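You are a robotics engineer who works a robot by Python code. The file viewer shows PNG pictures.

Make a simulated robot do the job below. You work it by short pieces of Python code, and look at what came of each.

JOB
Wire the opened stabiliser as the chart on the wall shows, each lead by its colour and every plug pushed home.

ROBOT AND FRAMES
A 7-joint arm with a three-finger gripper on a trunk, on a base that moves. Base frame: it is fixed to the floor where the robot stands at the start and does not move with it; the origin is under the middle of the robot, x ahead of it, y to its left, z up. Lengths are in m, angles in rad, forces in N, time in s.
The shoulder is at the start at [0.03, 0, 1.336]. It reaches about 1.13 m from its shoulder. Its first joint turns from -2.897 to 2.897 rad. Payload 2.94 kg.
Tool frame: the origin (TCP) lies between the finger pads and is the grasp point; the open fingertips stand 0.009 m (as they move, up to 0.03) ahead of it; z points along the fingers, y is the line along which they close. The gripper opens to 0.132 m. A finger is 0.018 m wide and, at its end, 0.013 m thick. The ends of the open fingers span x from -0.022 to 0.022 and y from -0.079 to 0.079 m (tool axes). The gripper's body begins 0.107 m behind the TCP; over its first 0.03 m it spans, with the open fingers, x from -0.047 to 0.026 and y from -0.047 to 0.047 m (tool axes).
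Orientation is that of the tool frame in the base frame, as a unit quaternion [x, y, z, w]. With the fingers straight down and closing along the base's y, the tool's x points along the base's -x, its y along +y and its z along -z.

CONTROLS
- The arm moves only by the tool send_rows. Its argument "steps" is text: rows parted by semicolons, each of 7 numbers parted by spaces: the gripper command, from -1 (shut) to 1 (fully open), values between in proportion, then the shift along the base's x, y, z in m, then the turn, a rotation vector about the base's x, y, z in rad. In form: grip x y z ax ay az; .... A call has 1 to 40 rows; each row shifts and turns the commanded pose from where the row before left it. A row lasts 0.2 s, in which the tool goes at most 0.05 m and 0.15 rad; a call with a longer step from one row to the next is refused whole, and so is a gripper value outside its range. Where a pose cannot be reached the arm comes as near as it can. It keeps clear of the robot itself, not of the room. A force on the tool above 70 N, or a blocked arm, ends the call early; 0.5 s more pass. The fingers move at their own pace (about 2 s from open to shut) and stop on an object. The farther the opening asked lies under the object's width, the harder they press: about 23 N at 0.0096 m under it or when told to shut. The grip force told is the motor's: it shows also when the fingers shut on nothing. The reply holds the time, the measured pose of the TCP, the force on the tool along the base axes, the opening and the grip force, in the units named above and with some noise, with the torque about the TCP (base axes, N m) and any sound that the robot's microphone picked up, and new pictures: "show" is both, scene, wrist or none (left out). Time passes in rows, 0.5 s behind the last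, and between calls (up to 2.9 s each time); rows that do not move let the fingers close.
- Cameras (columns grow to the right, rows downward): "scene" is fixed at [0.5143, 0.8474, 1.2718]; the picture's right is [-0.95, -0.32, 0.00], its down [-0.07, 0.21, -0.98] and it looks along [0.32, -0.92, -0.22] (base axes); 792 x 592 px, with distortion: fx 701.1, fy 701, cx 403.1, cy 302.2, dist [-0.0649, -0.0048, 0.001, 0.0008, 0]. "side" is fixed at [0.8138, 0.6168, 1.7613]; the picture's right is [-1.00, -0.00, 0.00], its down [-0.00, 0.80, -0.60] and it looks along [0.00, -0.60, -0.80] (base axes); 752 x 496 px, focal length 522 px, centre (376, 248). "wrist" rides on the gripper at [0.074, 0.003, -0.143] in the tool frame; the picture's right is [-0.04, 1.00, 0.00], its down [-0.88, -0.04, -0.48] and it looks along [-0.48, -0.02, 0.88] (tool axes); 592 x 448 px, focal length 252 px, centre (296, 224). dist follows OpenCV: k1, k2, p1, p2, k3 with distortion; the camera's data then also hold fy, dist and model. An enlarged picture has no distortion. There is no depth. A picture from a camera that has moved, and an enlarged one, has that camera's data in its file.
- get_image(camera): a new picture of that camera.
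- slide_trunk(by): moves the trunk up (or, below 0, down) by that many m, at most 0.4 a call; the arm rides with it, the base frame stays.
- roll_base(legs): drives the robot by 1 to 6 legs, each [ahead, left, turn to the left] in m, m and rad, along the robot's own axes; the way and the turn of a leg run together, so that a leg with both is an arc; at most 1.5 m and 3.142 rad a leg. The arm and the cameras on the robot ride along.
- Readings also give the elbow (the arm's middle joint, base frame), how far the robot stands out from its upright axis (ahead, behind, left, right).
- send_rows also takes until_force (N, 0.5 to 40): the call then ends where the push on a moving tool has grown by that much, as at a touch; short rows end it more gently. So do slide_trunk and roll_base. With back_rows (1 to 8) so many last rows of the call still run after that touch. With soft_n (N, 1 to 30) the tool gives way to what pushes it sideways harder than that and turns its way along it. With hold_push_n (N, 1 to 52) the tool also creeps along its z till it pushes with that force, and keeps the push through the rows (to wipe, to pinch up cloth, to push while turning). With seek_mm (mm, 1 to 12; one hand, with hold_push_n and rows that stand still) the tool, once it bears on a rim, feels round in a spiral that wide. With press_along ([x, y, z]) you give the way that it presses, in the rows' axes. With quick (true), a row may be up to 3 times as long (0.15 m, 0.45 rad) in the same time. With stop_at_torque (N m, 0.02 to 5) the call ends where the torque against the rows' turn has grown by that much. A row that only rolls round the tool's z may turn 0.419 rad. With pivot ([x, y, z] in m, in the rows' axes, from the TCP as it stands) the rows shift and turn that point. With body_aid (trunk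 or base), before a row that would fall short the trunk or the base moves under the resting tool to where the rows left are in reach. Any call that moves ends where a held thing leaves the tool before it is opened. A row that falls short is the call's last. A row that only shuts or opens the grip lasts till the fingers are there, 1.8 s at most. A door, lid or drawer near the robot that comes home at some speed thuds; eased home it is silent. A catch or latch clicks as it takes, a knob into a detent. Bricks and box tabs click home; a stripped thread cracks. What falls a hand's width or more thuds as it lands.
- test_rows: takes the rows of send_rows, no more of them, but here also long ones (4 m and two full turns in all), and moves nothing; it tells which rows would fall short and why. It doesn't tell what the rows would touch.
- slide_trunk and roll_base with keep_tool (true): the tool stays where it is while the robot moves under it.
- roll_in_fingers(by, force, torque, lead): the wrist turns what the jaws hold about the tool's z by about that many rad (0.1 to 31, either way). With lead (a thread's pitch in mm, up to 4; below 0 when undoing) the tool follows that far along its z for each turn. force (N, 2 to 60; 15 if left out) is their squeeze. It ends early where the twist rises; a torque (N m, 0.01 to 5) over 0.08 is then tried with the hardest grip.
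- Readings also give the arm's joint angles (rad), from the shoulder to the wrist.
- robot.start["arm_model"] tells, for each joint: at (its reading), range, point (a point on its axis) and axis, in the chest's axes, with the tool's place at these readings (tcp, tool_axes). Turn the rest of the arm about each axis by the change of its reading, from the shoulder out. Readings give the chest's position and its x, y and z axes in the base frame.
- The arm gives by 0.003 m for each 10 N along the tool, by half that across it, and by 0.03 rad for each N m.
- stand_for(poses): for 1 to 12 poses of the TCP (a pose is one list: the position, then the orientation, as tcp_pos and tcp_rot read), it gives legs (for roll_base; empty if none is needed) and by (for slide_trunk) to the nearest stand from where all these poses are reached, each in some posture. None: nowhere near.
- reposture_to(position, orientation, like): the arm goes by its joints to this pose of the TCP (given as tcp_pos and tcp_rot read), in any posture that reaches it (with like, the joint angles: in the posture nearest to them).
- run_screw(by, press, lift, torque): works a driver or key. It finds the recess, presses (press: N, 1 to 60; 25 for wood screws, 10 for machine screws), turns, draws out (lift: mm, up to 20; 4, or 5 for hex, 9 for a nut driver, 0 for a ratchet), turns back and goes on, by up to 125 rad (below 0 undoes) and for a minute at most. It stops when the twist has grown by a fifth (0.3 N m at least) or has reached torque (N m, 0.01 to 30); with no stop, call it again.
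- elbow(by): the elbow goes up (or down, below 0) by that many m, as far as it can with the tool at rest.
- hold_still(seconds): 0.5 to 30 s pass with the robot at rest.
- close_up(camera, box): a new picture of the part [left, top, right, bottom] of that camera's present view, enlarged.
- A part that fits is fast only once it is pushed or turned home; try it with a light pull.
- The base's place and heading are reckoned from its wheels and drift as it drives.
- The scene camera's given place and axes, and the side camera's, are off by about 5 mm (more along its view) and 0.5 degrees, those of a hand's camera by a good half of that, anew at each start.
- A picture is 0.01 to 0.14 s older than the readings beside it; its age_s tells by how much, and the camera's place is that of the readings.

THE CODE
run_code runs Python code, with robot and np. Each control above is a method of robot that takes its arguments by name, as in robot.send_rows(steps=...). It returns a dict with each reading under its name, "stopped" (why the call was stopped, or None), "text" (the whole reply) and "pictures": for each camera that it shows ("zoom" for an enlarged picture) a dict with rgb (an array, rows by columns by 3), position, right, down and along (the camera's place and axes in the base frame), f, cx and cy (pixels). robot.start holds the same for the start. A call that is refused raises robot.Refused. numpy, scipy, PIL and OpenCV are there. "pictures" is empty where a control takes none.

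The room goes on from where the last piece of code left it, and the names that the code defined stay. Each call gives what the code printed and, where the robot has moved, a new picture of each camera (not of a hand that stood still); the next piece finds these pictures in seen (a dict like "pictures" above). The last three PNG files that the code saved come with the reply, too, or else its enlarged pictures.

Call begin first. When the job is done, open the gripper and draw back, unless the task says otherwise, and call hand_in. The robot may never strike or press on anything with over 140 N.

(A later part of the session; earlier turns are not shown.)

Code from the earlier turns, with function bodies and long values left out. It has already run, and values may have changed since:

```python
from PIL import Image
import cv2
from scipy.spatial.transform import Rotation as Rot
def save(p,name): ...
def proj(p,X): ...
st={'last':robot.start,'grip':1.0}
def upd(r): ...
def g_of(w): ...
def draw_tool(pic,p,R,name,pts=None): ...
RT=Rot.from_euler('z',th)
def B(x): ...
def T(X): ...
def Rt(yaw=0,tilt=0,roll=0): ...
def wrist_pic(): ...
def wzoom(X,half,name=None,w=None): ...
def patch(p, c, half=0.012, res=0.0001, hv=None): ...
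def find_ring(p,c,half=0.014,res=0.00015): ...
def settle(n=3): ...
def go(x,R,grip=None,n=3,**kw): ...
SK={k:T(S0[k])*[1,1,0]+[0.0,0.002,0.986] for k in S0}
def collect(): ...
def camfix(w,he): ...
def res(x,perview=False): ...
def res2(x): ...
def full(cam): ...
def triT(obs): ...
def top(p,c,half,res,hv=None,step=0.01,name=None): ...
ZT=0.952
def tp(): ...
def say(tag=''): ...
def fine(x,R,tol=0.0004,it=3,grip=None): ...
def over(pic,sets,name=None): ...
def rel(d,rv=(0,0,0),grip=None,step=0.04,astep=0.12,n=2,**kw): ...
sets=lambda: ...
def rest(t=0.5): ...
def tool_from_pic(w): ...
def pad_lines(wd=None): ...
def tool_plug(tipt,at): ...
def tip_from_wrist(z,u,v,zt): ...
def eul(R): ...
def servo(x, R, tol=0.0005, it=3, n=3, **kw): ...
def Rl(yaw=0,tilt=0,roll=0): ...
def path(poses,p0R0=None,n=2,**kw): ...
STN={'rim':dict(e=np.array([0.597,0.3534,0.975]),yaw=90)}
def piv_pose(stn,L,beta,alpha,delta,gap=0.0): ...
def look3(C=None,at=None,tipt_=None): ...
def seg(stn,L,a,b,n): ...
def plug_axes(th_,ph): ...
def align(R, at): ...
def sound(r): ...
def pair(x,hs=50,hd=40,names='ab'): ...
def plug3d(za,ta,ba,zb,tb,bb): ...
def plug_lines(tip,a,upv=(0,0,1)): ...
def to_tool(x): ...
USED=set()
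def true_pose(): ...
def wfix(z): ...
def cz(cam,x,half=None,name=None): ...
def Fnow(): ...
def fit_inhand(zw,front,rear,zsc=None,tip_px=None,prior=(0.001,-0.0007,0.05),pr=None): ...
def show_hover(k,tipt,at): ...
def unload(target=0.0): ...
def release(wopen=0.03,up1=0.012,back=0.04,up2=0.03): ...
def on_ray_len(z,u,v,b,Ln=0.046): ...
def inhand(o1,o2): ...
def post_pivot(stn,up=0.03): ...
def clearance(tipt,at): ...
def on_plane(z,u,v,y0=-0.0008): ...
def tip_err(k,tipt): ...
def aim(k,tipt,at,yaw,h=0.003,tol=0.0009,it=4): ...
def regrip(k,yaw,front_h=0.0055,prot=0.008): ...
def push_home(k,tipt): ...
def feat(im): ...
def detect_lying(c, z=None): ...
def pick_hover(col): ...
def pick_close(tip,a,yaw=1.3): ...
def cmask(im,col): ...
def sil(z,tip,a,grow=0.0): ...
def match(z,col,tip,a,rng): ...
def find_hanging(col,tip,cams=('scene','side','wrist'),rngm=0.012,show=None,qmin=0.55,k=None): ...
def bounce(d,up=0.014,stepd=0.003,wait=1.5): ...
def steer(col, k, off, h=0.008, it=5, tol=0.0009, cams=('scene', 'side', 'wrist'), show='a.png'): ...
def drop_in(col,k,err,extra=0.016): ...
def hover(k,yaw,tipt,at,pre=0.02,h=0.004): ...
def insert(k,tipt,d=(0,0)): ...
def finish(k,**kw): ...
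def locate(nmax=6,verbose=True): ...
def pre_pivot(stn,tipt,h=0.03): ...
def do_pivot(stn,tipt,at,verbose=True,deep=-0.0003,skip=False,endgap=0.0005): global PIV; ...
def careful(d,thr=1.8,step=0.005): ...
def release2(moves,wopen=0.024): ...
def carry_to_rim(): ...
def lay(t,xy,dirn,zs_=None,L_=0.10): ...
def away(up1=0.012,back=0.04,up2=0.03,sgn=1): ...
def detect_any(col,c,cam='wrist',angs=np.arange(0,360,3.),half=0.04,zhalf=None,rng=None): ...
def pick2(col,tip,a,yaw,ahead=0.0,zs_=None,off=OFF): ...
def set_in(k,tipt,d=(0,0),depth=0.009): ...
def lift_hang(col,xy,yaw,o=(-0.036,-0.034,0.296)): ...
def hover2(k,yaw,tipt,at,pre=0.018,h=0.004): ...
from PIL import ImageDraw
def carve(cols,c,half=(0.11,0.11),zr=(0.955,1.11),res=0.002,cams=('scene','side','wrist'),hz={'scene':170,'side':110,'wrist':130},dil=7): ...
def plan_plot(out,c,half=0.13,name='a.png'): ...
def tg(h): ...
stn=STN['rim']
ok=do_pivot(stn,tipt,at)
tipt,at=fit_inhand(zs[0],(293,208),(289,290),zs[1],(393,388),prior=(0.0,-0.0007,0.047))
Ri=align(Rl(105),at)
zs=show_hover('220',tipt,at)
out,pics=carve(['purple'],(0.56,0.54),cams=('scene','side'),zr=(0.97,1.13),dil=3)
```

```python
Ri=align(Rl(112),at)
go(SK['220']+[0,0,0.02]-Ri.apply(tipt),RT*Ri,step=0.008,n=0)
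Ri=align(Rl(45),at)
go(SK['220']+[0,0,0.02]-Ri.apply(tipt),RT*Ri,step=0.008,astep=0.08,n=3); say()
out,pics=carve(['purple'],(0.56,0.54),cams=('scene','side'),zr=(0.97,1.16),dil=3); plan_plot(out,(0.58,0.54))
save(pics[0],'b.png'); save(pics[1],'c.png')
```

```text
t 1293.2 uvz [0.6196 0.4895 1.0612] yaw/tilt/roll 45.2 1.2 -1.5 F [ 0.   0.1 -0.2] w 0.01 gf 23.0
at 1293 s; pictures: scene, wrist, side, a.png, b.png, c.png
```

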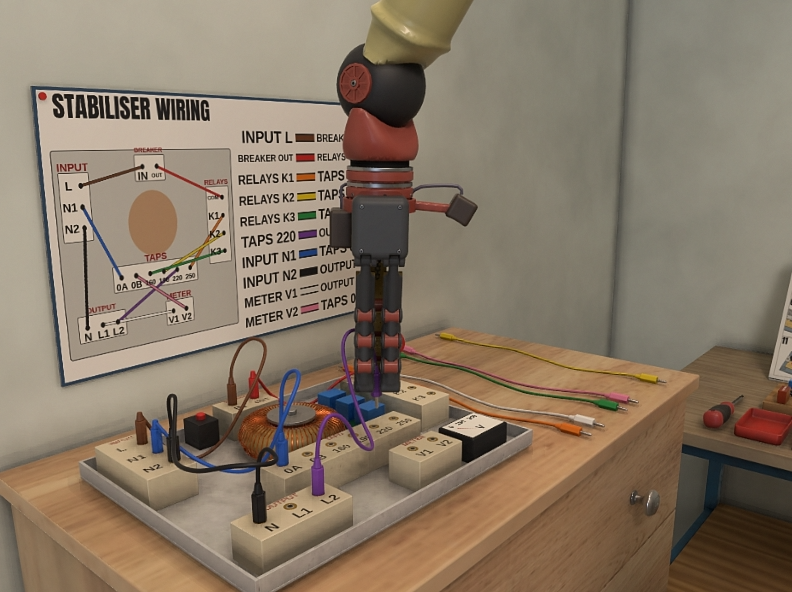

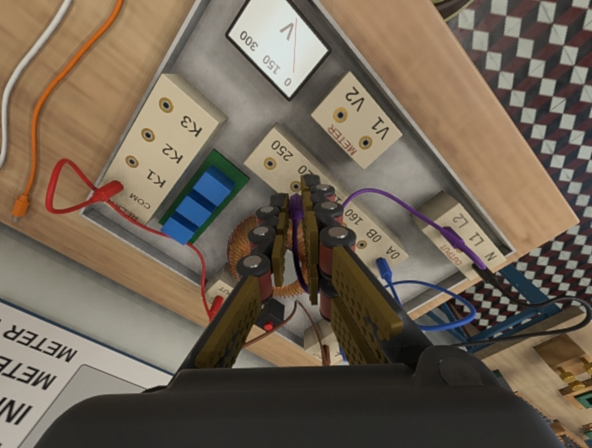

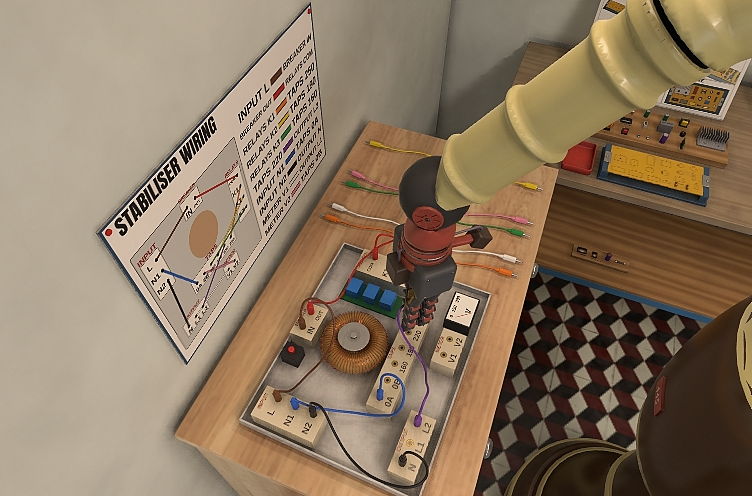

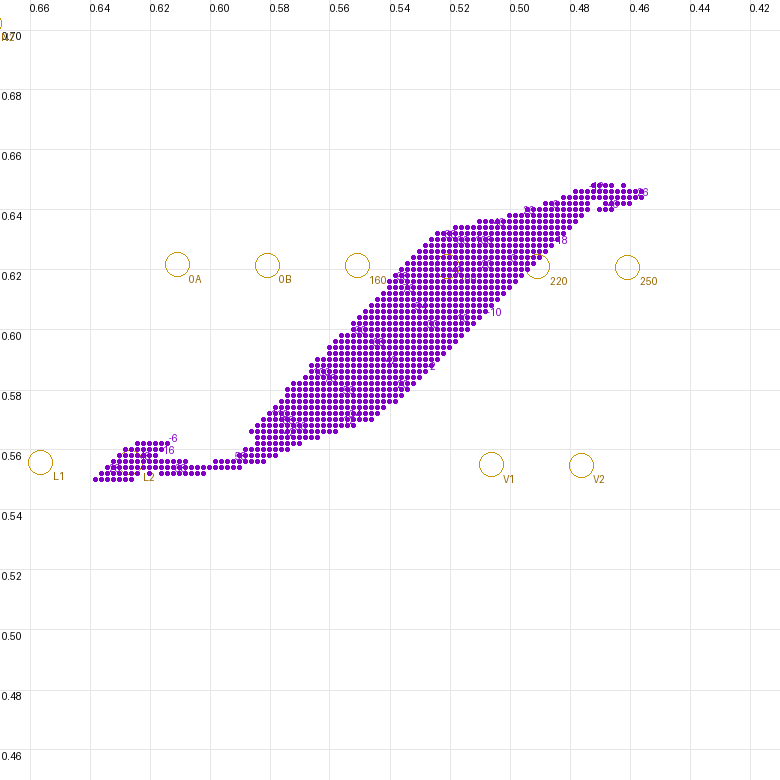

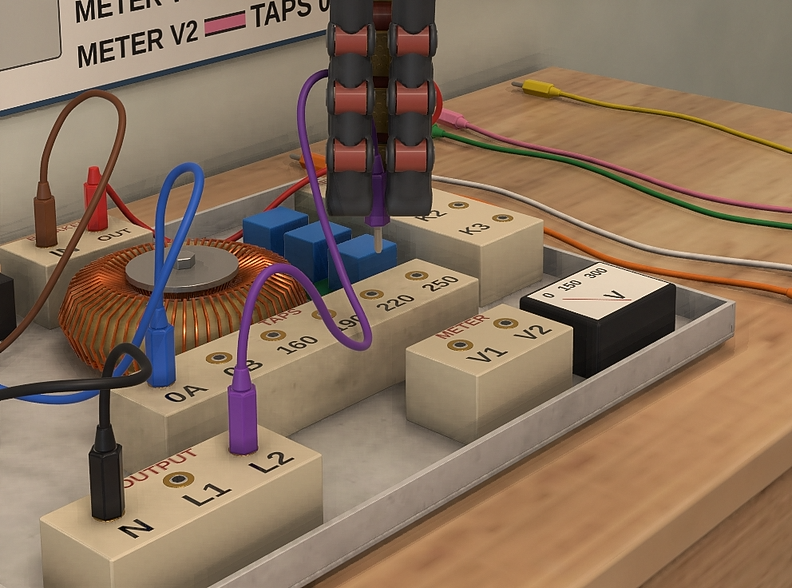

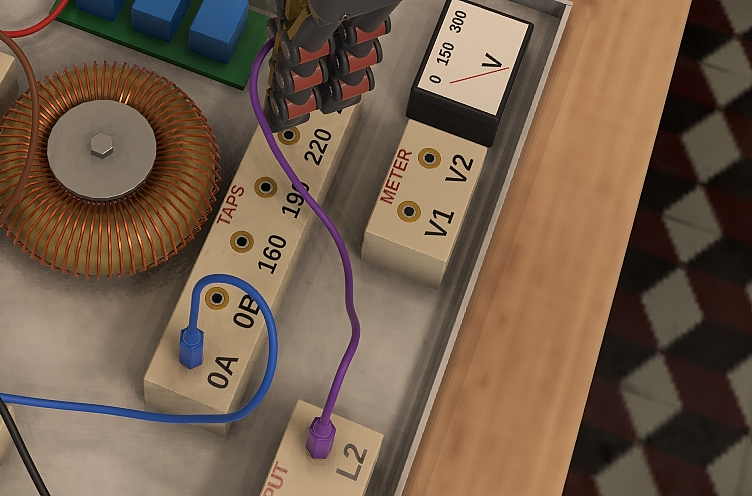

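```python
Ri=align(Rl(85),at)
go(SK['220']+[0,0,0.02]-Ri.apply(tipt),RT*Ri,step=0.008,astep=0.06,n=2)
locate(); aim('220',tipt,at,85,h=0.004); say()
out,pics=carve(['purple'],(0.56,0.54),cams=('scene','side'),zr=(0.97,1.16),dil=1); plan_plot(out,(0.58,0.54))
save(pics[0],'b.png'); save(pics[1],'c.png')
```

```text
locate 6 d mm [-1.9  0.8 -0.3] rot deg [0.03 0.03 0.04] rms 0.26
tip err mm [0.5 0.7 3.9] F [ 0.2 -0.  -0.2] iters 1
 t 1297.6 uvz [0.6224 0.4901 1.046 ] yaw/tilt/roll 84.8 1.5 -1.0 F [ 0.2 -0.  -0.2] w 0.01 gf 23.1
at 1298 s; pictures: scene, wrist, side, a.png, b.png, c.png
```

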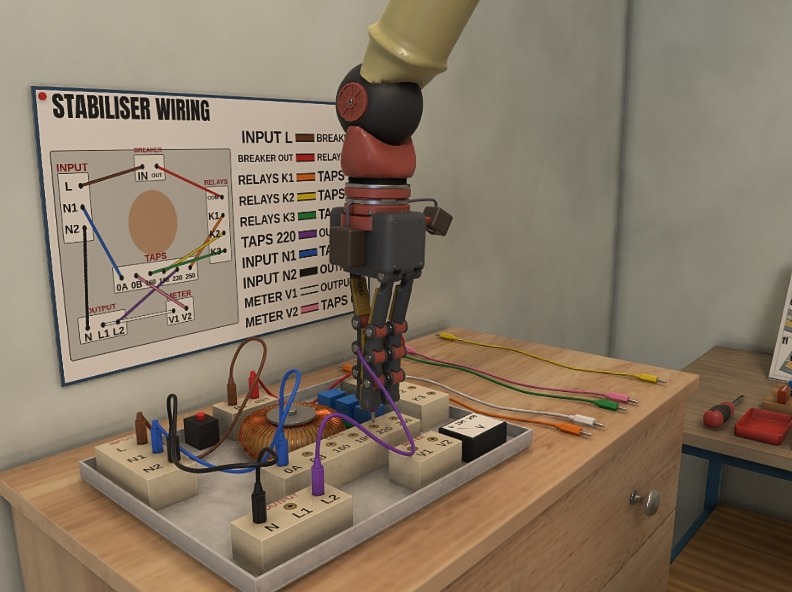

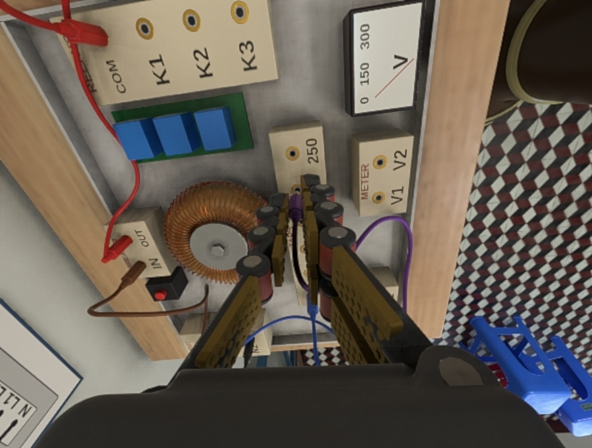

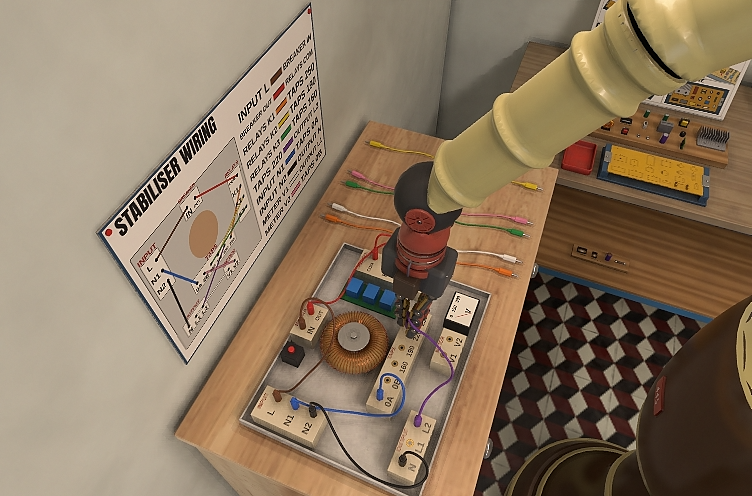

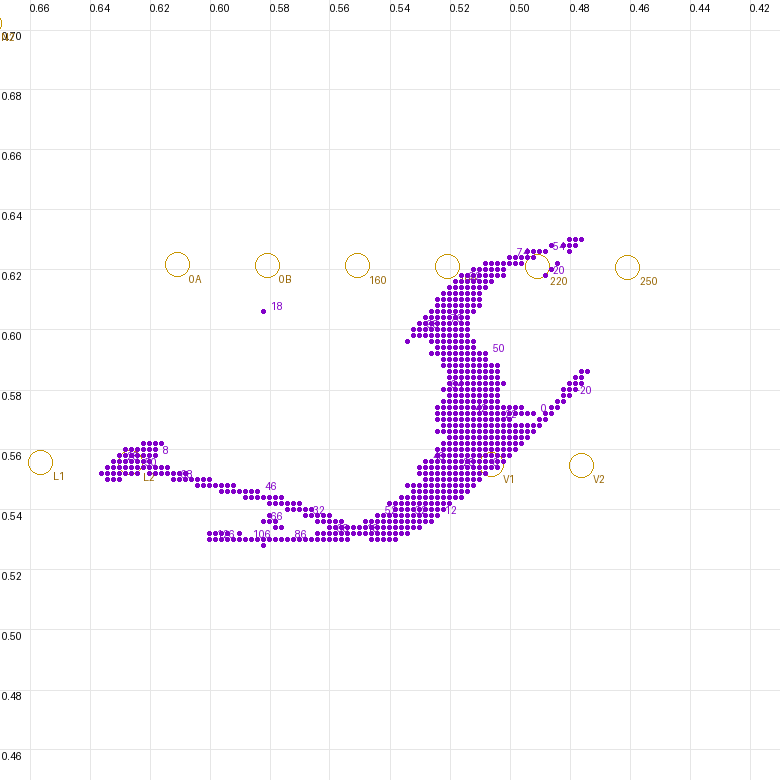

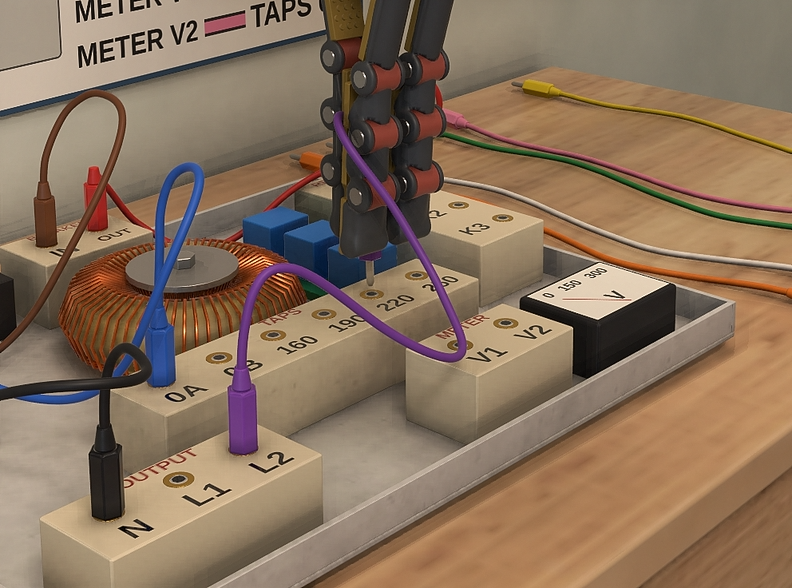

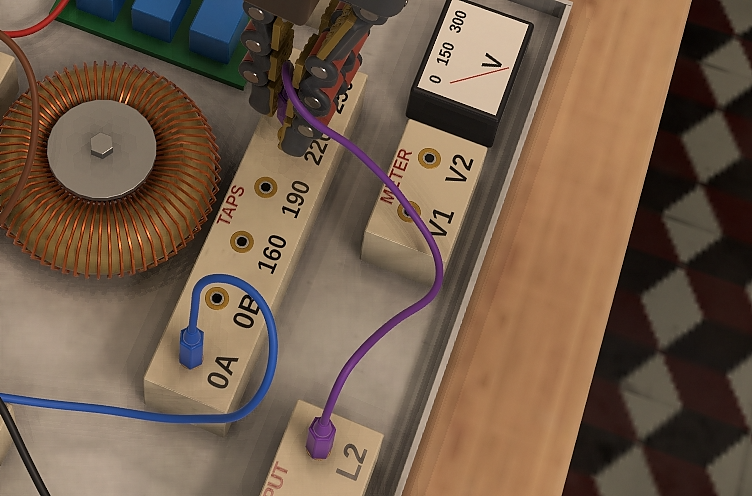

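```python
Ri=align(Rl(72),at)
go(SK['220']+[0,0,0.006]-Ri.apply(tipt),RT*Ri,step=0.008,astep=0.06,n=2)
locate(); aim('220',tipt,at,72,h=0.004); zs=show_hover('220',tipt,at)
```

```text
locate 6 d mm [-2.4 -1.  -0.3] rot deg [ 0.01  0.02 -0.02] rms 0.31
tip err mm [-0.1 -0.2  4.2] F [ 0.1 -0.3 -0.1] iters 1
at 1300 s; pictures: scene, wrist, side, a.png
```

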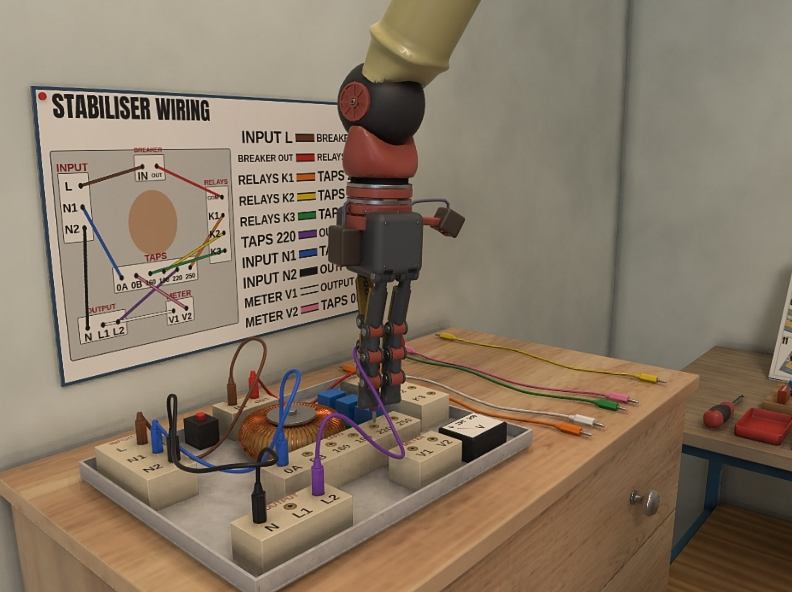

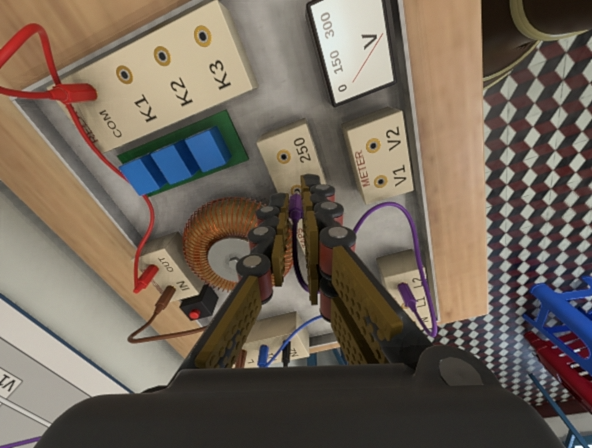

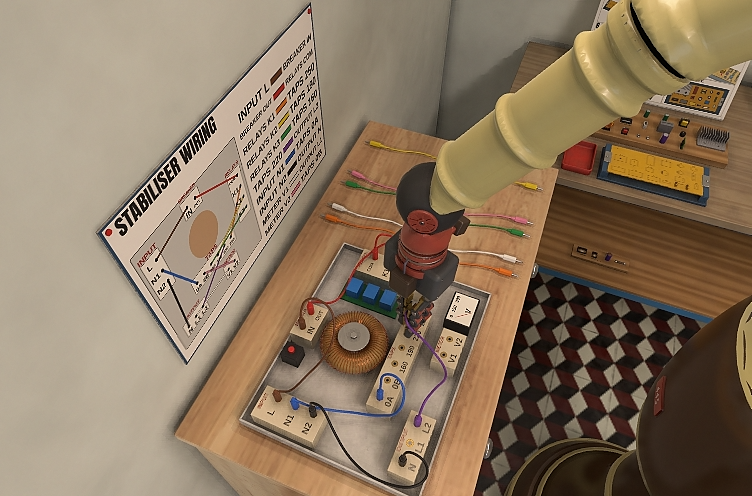

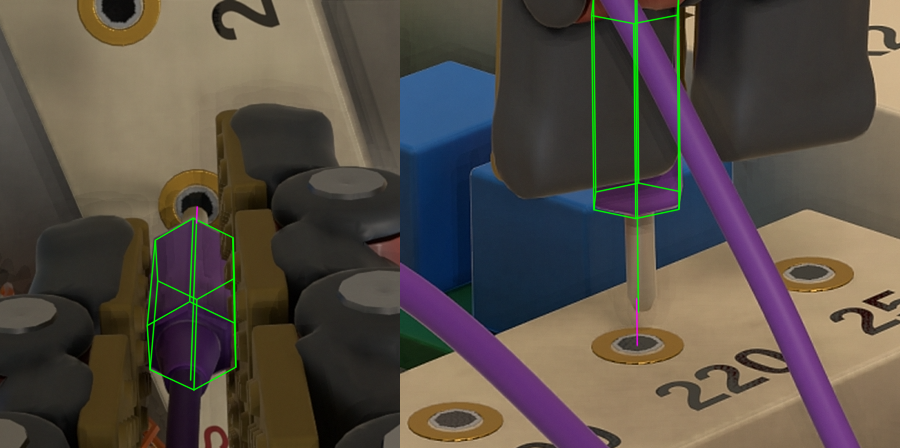

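```python
ok=insert('220',tipt,d=(0.0003,0.0002))
zs=show_hover('220',tipt,at)
if ok:
    USED.add('220'); ok=release2(away(0.002,0.042,0.0),wopen=0.02); print(ok)
```

```text
entered [ 0.3  1.2 -3.6] [0.1 1.6 2.2] None
3.9mm [-0.3  1.3  2.7] | 4.8mm [-1.4  0.9  6.5] | 5.1mm [-2.4  1.3  9.3] | 9.7mm [-1.9  0.9  7.9] SNAP | 10.2mm [-1.8  0.3 10.6] | 10.2mm [-2.3 -1.  13.3]
tip now [  1.3   0.5 -14.4] ['heard: snap'] None
unloaded F [ 2.7 -1.8 -0.9] [0.6216 0.4902 1.0278]
released t 1317.0 uvz [0.6087 0.4509 1.0294] yaw/tilt/roll 72.1 1.7 -1.3 F [-0.2 -0.2  0.5] w 0.0194 gf 0.1 
True
at 1317 s; pictures: scene, wrist, side, a.png
```

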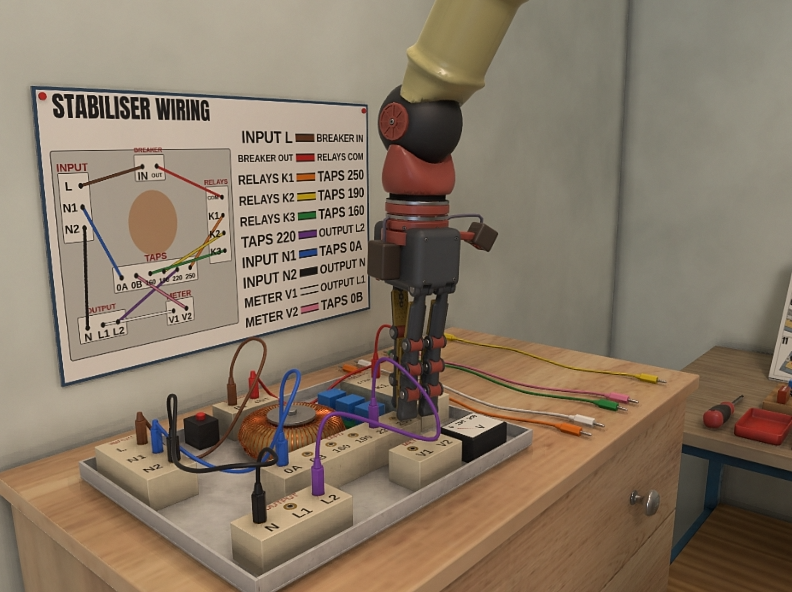

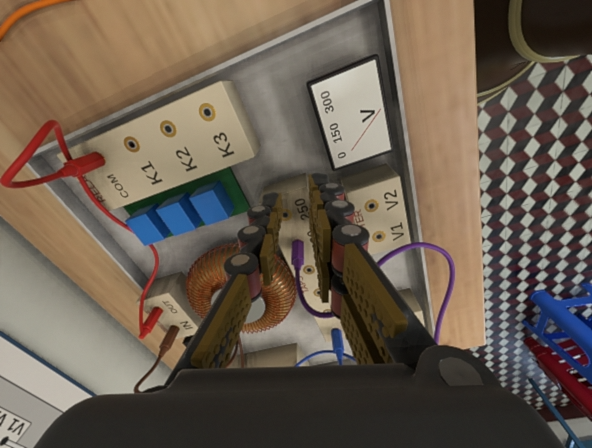

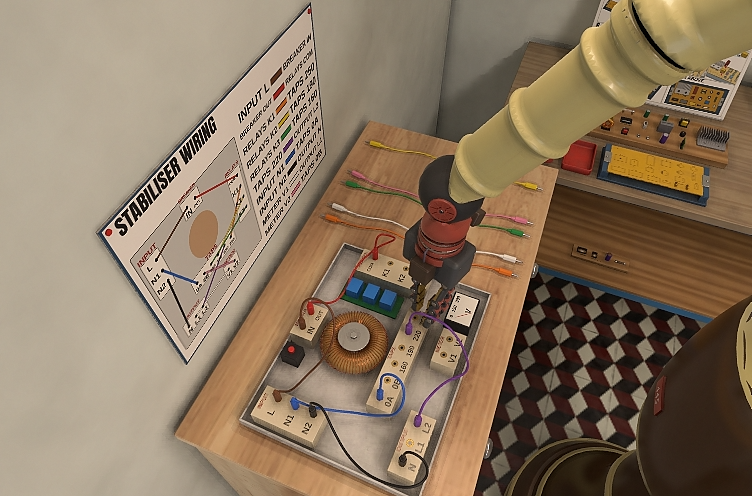

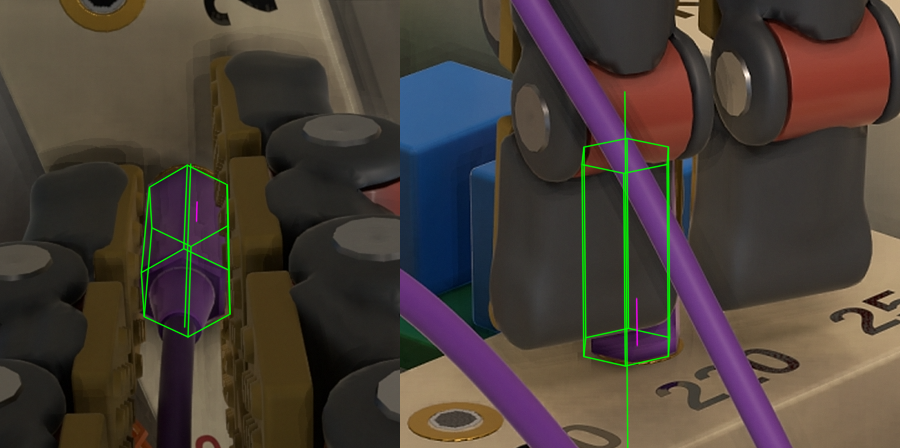

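```python
if careful([0,-0.005,0.09]):
    rel([0,0,0.06],step=0.02,n=0); go([0.62,0.44,1.22],Rt(20),step=0.025,astep=0.14,n=3)
    st['corr']=(np.zeros(3),Rot.identity()); locate()
    out,pics=carve(['purple','blue'],(0.56,0.55),zr=(0.99,1.14),dil=5); plan_plot(out,(0.58,0.55)); save(pics[0],'b.png')
```

```text
locate 6 d mm [-0.9 -0.5 -0.4] rot deg [-0.02  0.04 -0.08] rms 0.17
at 1325 s; pictures: scene, wrist, side, a.png, b.png
```

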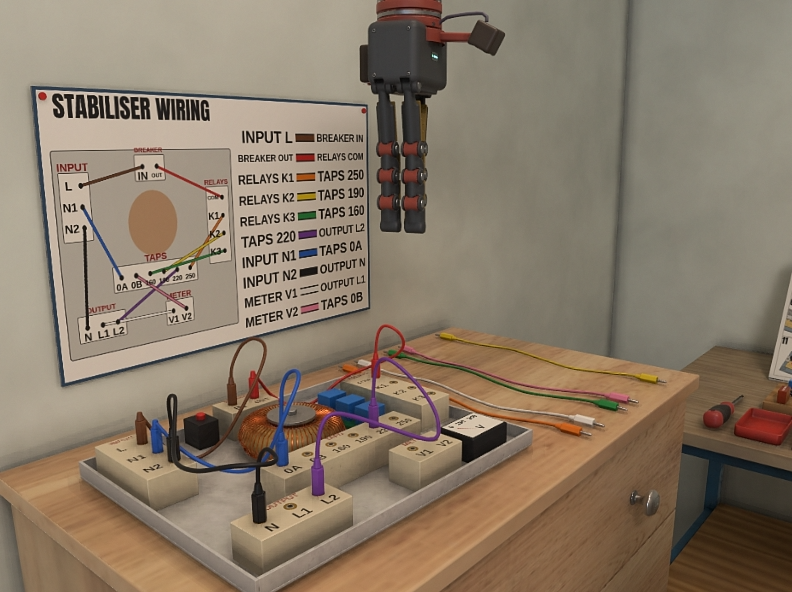

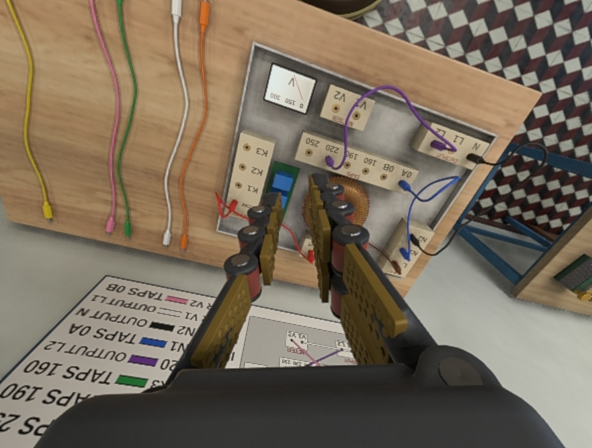

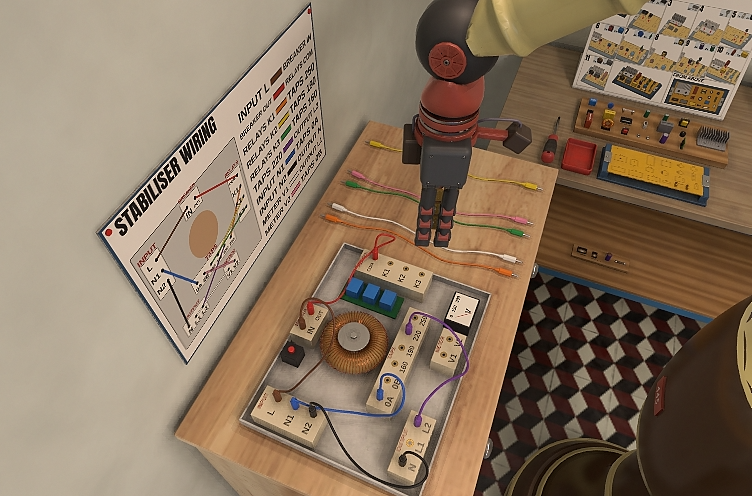

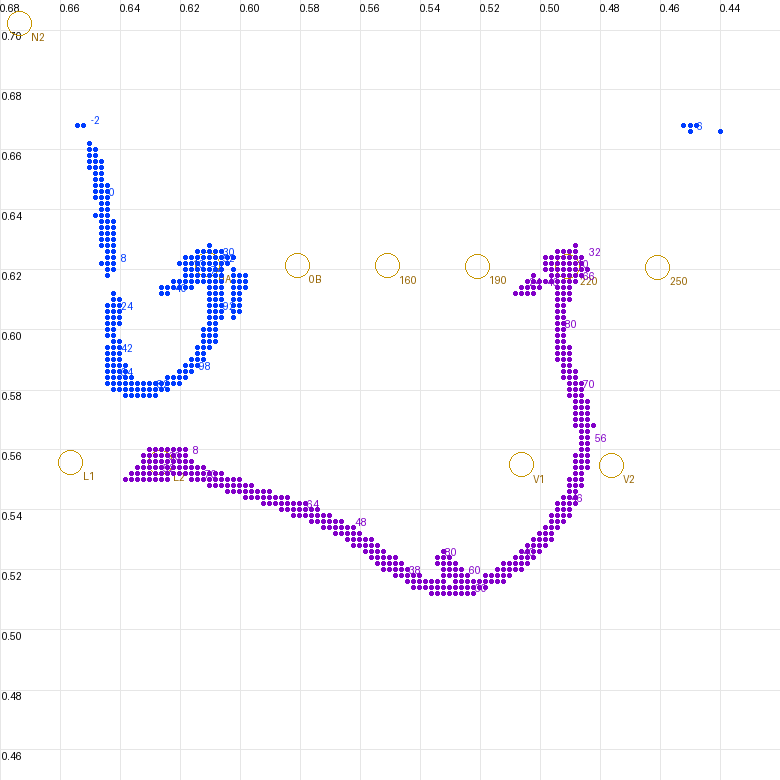

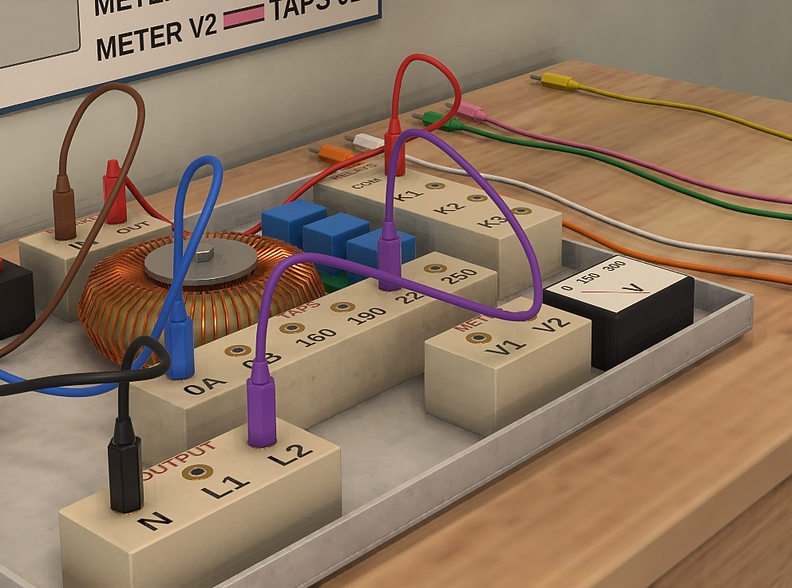

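```python
def topview(z,u0=0.44,u1=0.92,v0=-0.04,v1=0.44,zz_=ZT+0.002,S=1600,name='a.png'):
    n=int((u1-u0)*S); m=int((v1-v0)*S); yy,xx=np.mgrid[:n,:m]
    P=np.stack([u1-yy/S,v1-xx/S,np.full(yy.shape,zz_)],-1).reshape(-1,3); uv=proj(z,B(P)).reshape(n,m,2).astype(np.float32)
    im=Image.fromarray(cv2.remap(z['rgb'],uv[...,0],uv[...,1],cv2.INTER_LINEAR)); d=ImageDraw.Draw(im)
    for g in np.arange(-0.05,0.95,0.05):
        d.line([(0,(u1-g)*S),(m,(u1-g)*S)],fill=(90,90,90)); d.text((2,(u1-g)*S),'%.2f'%g,fill=(0,0,0)); d.line([((v1-g)*S,0),((v1-g)*S,n)],fill=(90,90,90)); d.text(((v1-g)*S+2,2),'%.2f'%g,fill=(0,0,0))
    im.save(name)
go([0.60,0.62,1.25],Rt(20),step=0.03,n=3)
topview(cz('side',np.array([0.67,0.2,ZT]),200))
```

```text
at 1327 s; pictures: scene, wrist, side, a.png
```

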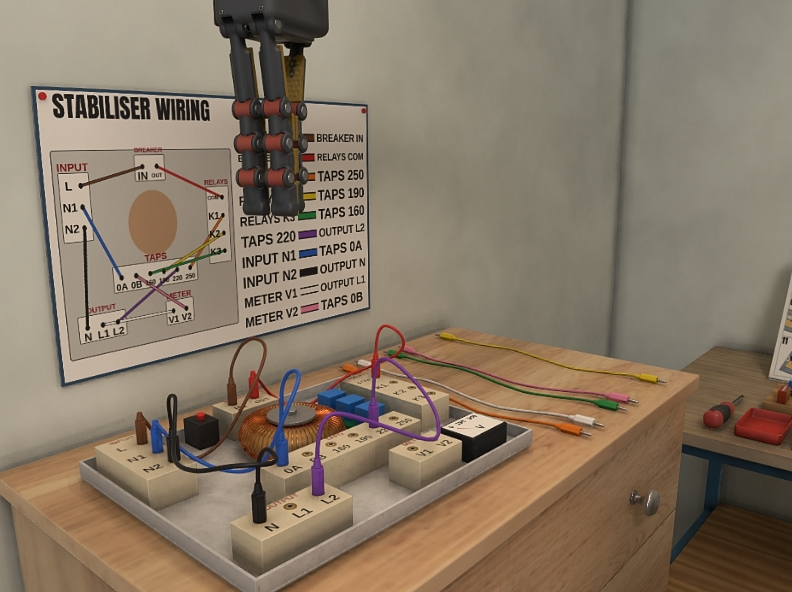

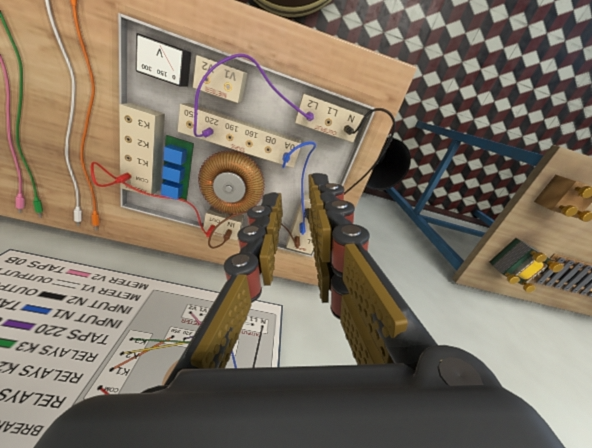

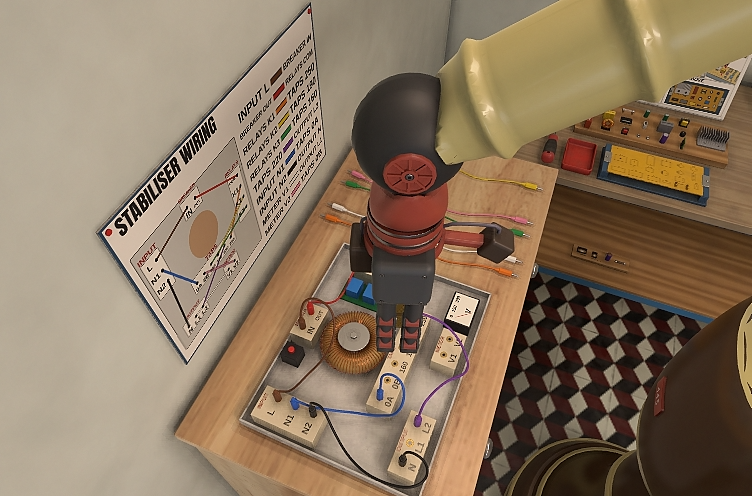

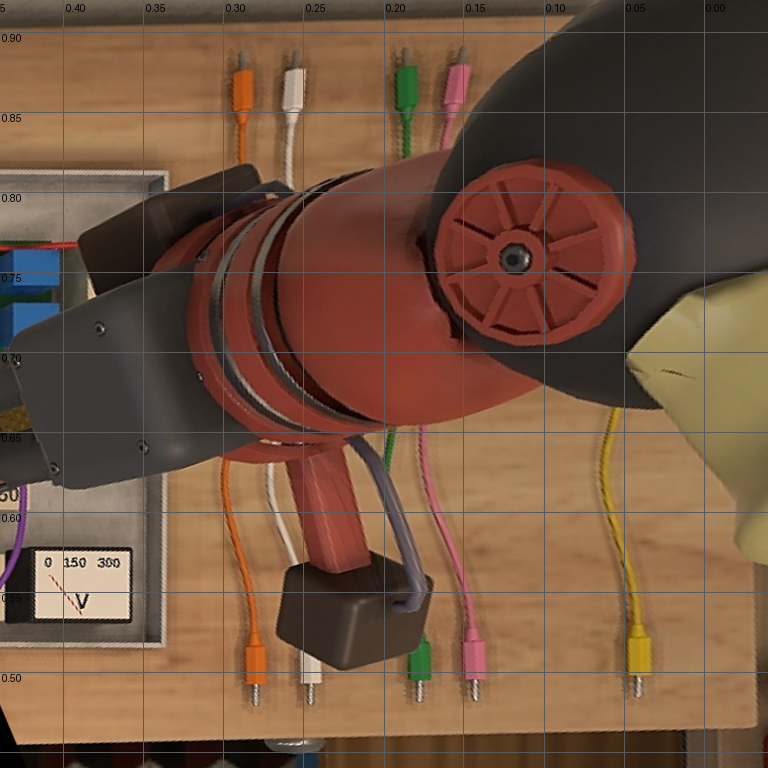

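```python
go([0.53,0.28,1.19],Rt(1),step=0.03,astep=0.14,n=0,grip=g_of(0.02))
tip,a,yaw,zz=pick_hover('white'); save(over(zz,[(plug_lines(tip,a),(0,255,0))]),'a.png')
```

```text
white [0.4794 0.2484 0.957 ] 3.0 quality 0.91
at 1334 s; pictures: scene, wrist, side, a.png
```

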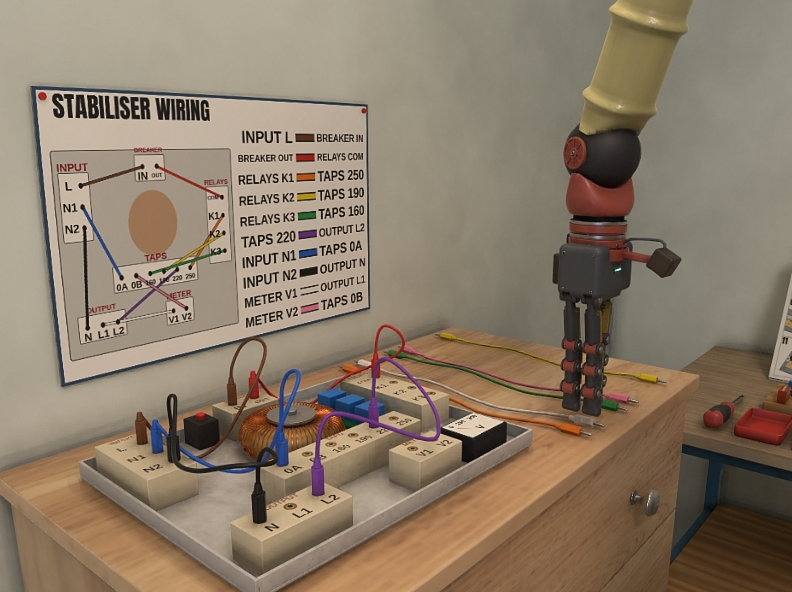

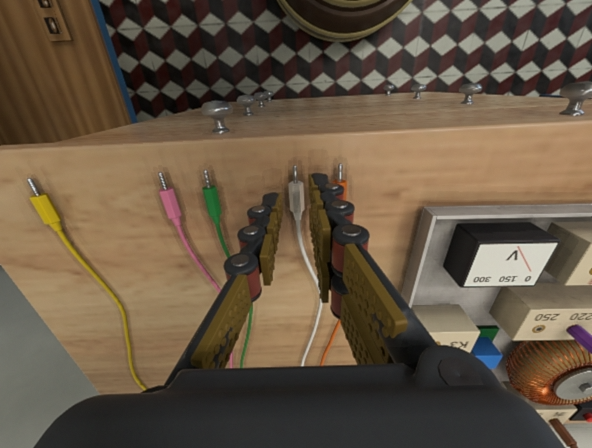

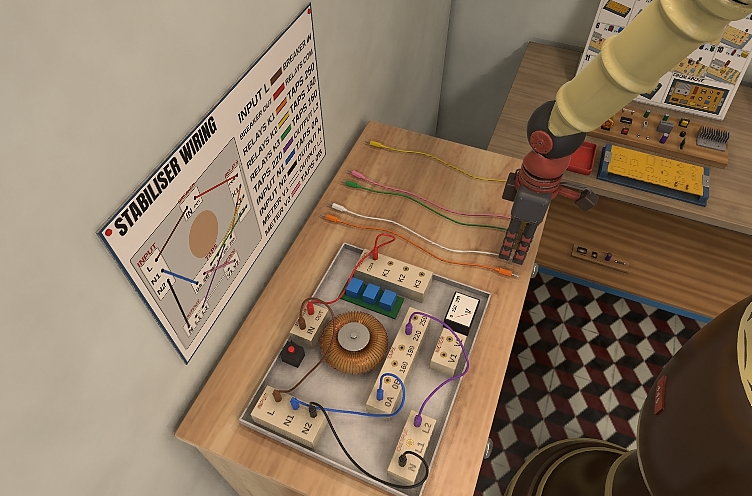

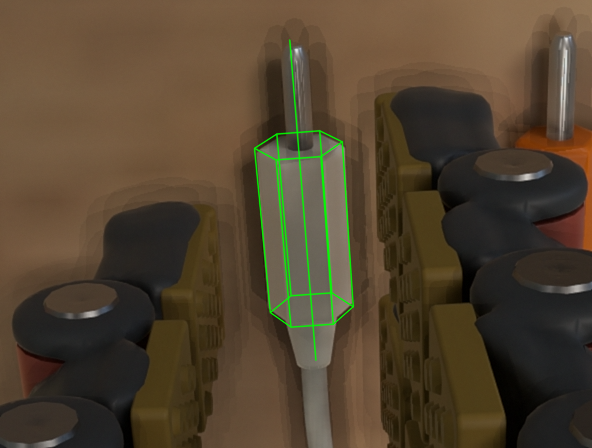

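```python
tipt,at=pick_close(tip,a)
p,R=true_pose(); z=cz('wrist',p+R.apply([0,0,0.023]),50); save(over(z,[(tool_plug(tipt,at),(0,255,0))]),'c.png')
carry_to_rim()
stn=STN['rim']; pre_pivot(stn,tipt); say()
ok=do_pivot(stn,tipt,at)
if ok: zs=post_pivot(stn)
```

```text
before closing: tip in tool [0.0283 0.0001 0.0228] q 0.82 F [-0.1  0.2  0.6]
picked t 1342.8 uvz [0.5073 0.251  1.0033] yaw/tilt/roll 1.1 -0.3 -0.1 F [-0.1 -0.3  0.3] w 0.0117 gf 12.8 
locate 2 d mm [-0.6  0.3  1.3] rot deg [-0.   -0.04  0.01] rms 0.25
 t 1354.2 uvz [0.5954 0.3622 1.0405] yaw/tilt/roll 89.8 48.7 -0.3 F [ 0.1  0.  -0.1] w 0.0117 gf 12.5 
start err [-0.6 -0.1  0.3] F [ 0.  -0.3 -0.1] | 20: err [ 0.6  5.8 -0.1] F [ 0.6  8.8 -2.1] w 0.0117 | 42: err [ 0.2  0.  -2.3] F [-0.4  3.1 -0.1] w 0.0105 | 66: err [ 1.6  0.6 -0.5] F [-0.5  0.6 -0.3] w 0.0101 | 90: err [-1.6  1.8  0.1] F [ 0.4  0.9 -0.4] w 0.0101
 t 1370.0 uvz [0.597  0.3586 1.047 ] yaw/tilt/roll 89.8 -0.2 0.3 F [-0.4  0.   0. ] w 0.0101 gf 22.6 
locate 4 d mm [-1.1 -0.7  0.2] rot deg [ 0.   -0.03 -0.08] rms 0.21
at 1370 s; pictures: scene, wrist, side, c.png, a.png, b.png
```

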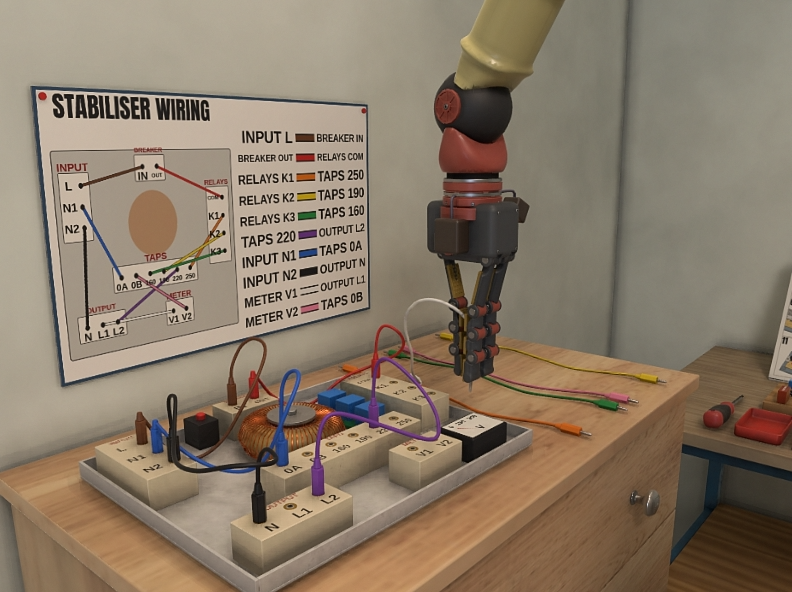

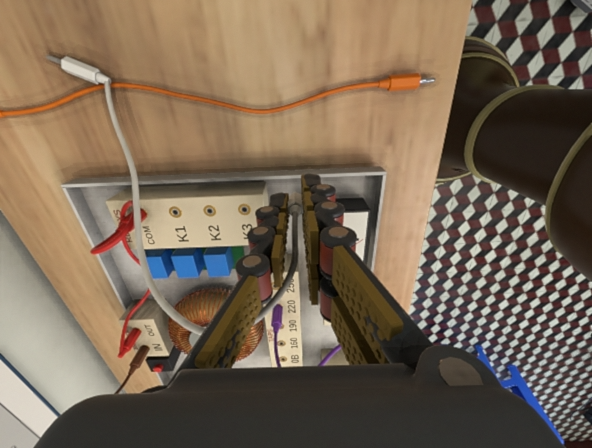

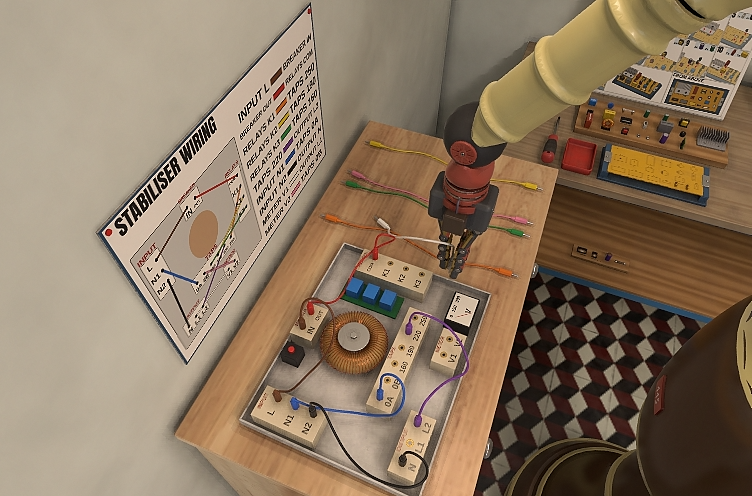

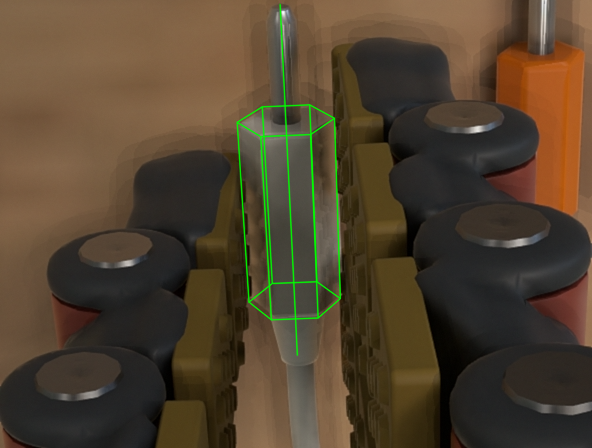

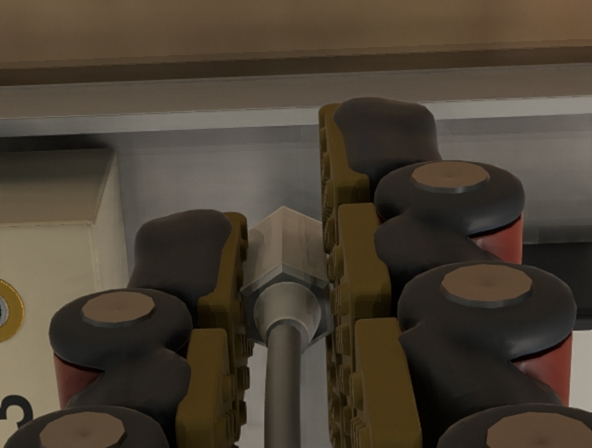

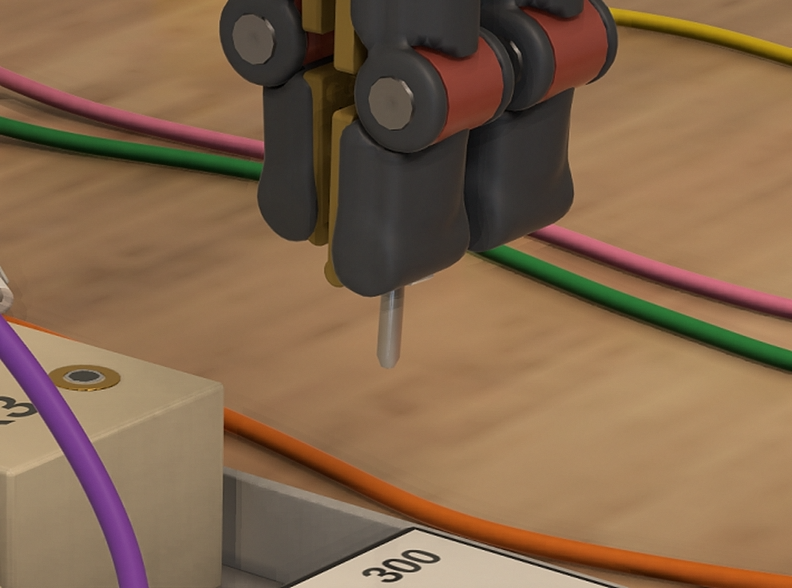

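```python
tipt,at=fit_inhand(zs[0],(284,206),(283,265),zs[1],(388,367),prior=(0.0,-0.0007,0.045)); clearance(tipt,at)
_cm=cmask
def cmask(im,col):
    if col!='white': return _cm(im,col)
    h=cv2.cvtColor(cv2.GaussianBlur(im,(3,3),0),cv2.COLOR_RGB2HSV).astype(int)
    return ((h[...,1]<62)&(h[...,2]>WV[0])).astype(np.float32)
WV=[120]
go([0.585,0.31,1.10],Rt(20),step=0.010,astep=0.09,n=0)
go([0.58,0.27,1.13],Rt(-15),step=0.010,astep=0.09,n=0)
go([0.68,0.25,1.25],Rt(-5),step=0.012,astep=0.09,n=0)
go([0.69,0.25,1.32],Rt(-5),step=0.010,astep=0.09,n=0)
go([0.60,0.26,1.32],Rt(-81),step=0.010,astep=0.07,n=0); rest(2.5); say()
st['corr']=(np.zeros(3),Rot.identity()); p,R=true_pose()
t,qs,e=find_hanging('white',p+R.apply([-0.045,-0.005,0.275]),rngm=0.03,show='a.png'); print(t,qs,e,None if t is None else R.inv().apply(t-p))
```

```text
tip [ 0.0007 -0.0004  0.0449] angles [-5.2756 -0.1253] res [ 0.2 -0.2 -0.1  0.1 -0.4 -0.1]
lead above front face 4.2 mm, beside axis 19.7
trail above front face 0.2 mm, beside axis -24.1
thumb- above front face 1.4 mm, beside axis -11.1
 t 1388.5 uvz [0.5991 0.2605 1.318 ] yaw/tilt/roll -81.0 0.1 -0.1 F [-0.1 -0.  -0.2] w 0.0101 gf 23.1 
[0.6003 0.219  1.0215] [0.58, 0.77, 0.81] [0.0107, 0.0107] [-0.0384 -0.0042  0.2982]
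at 1389 s; pictures: scene, wrist, side, a.png
```

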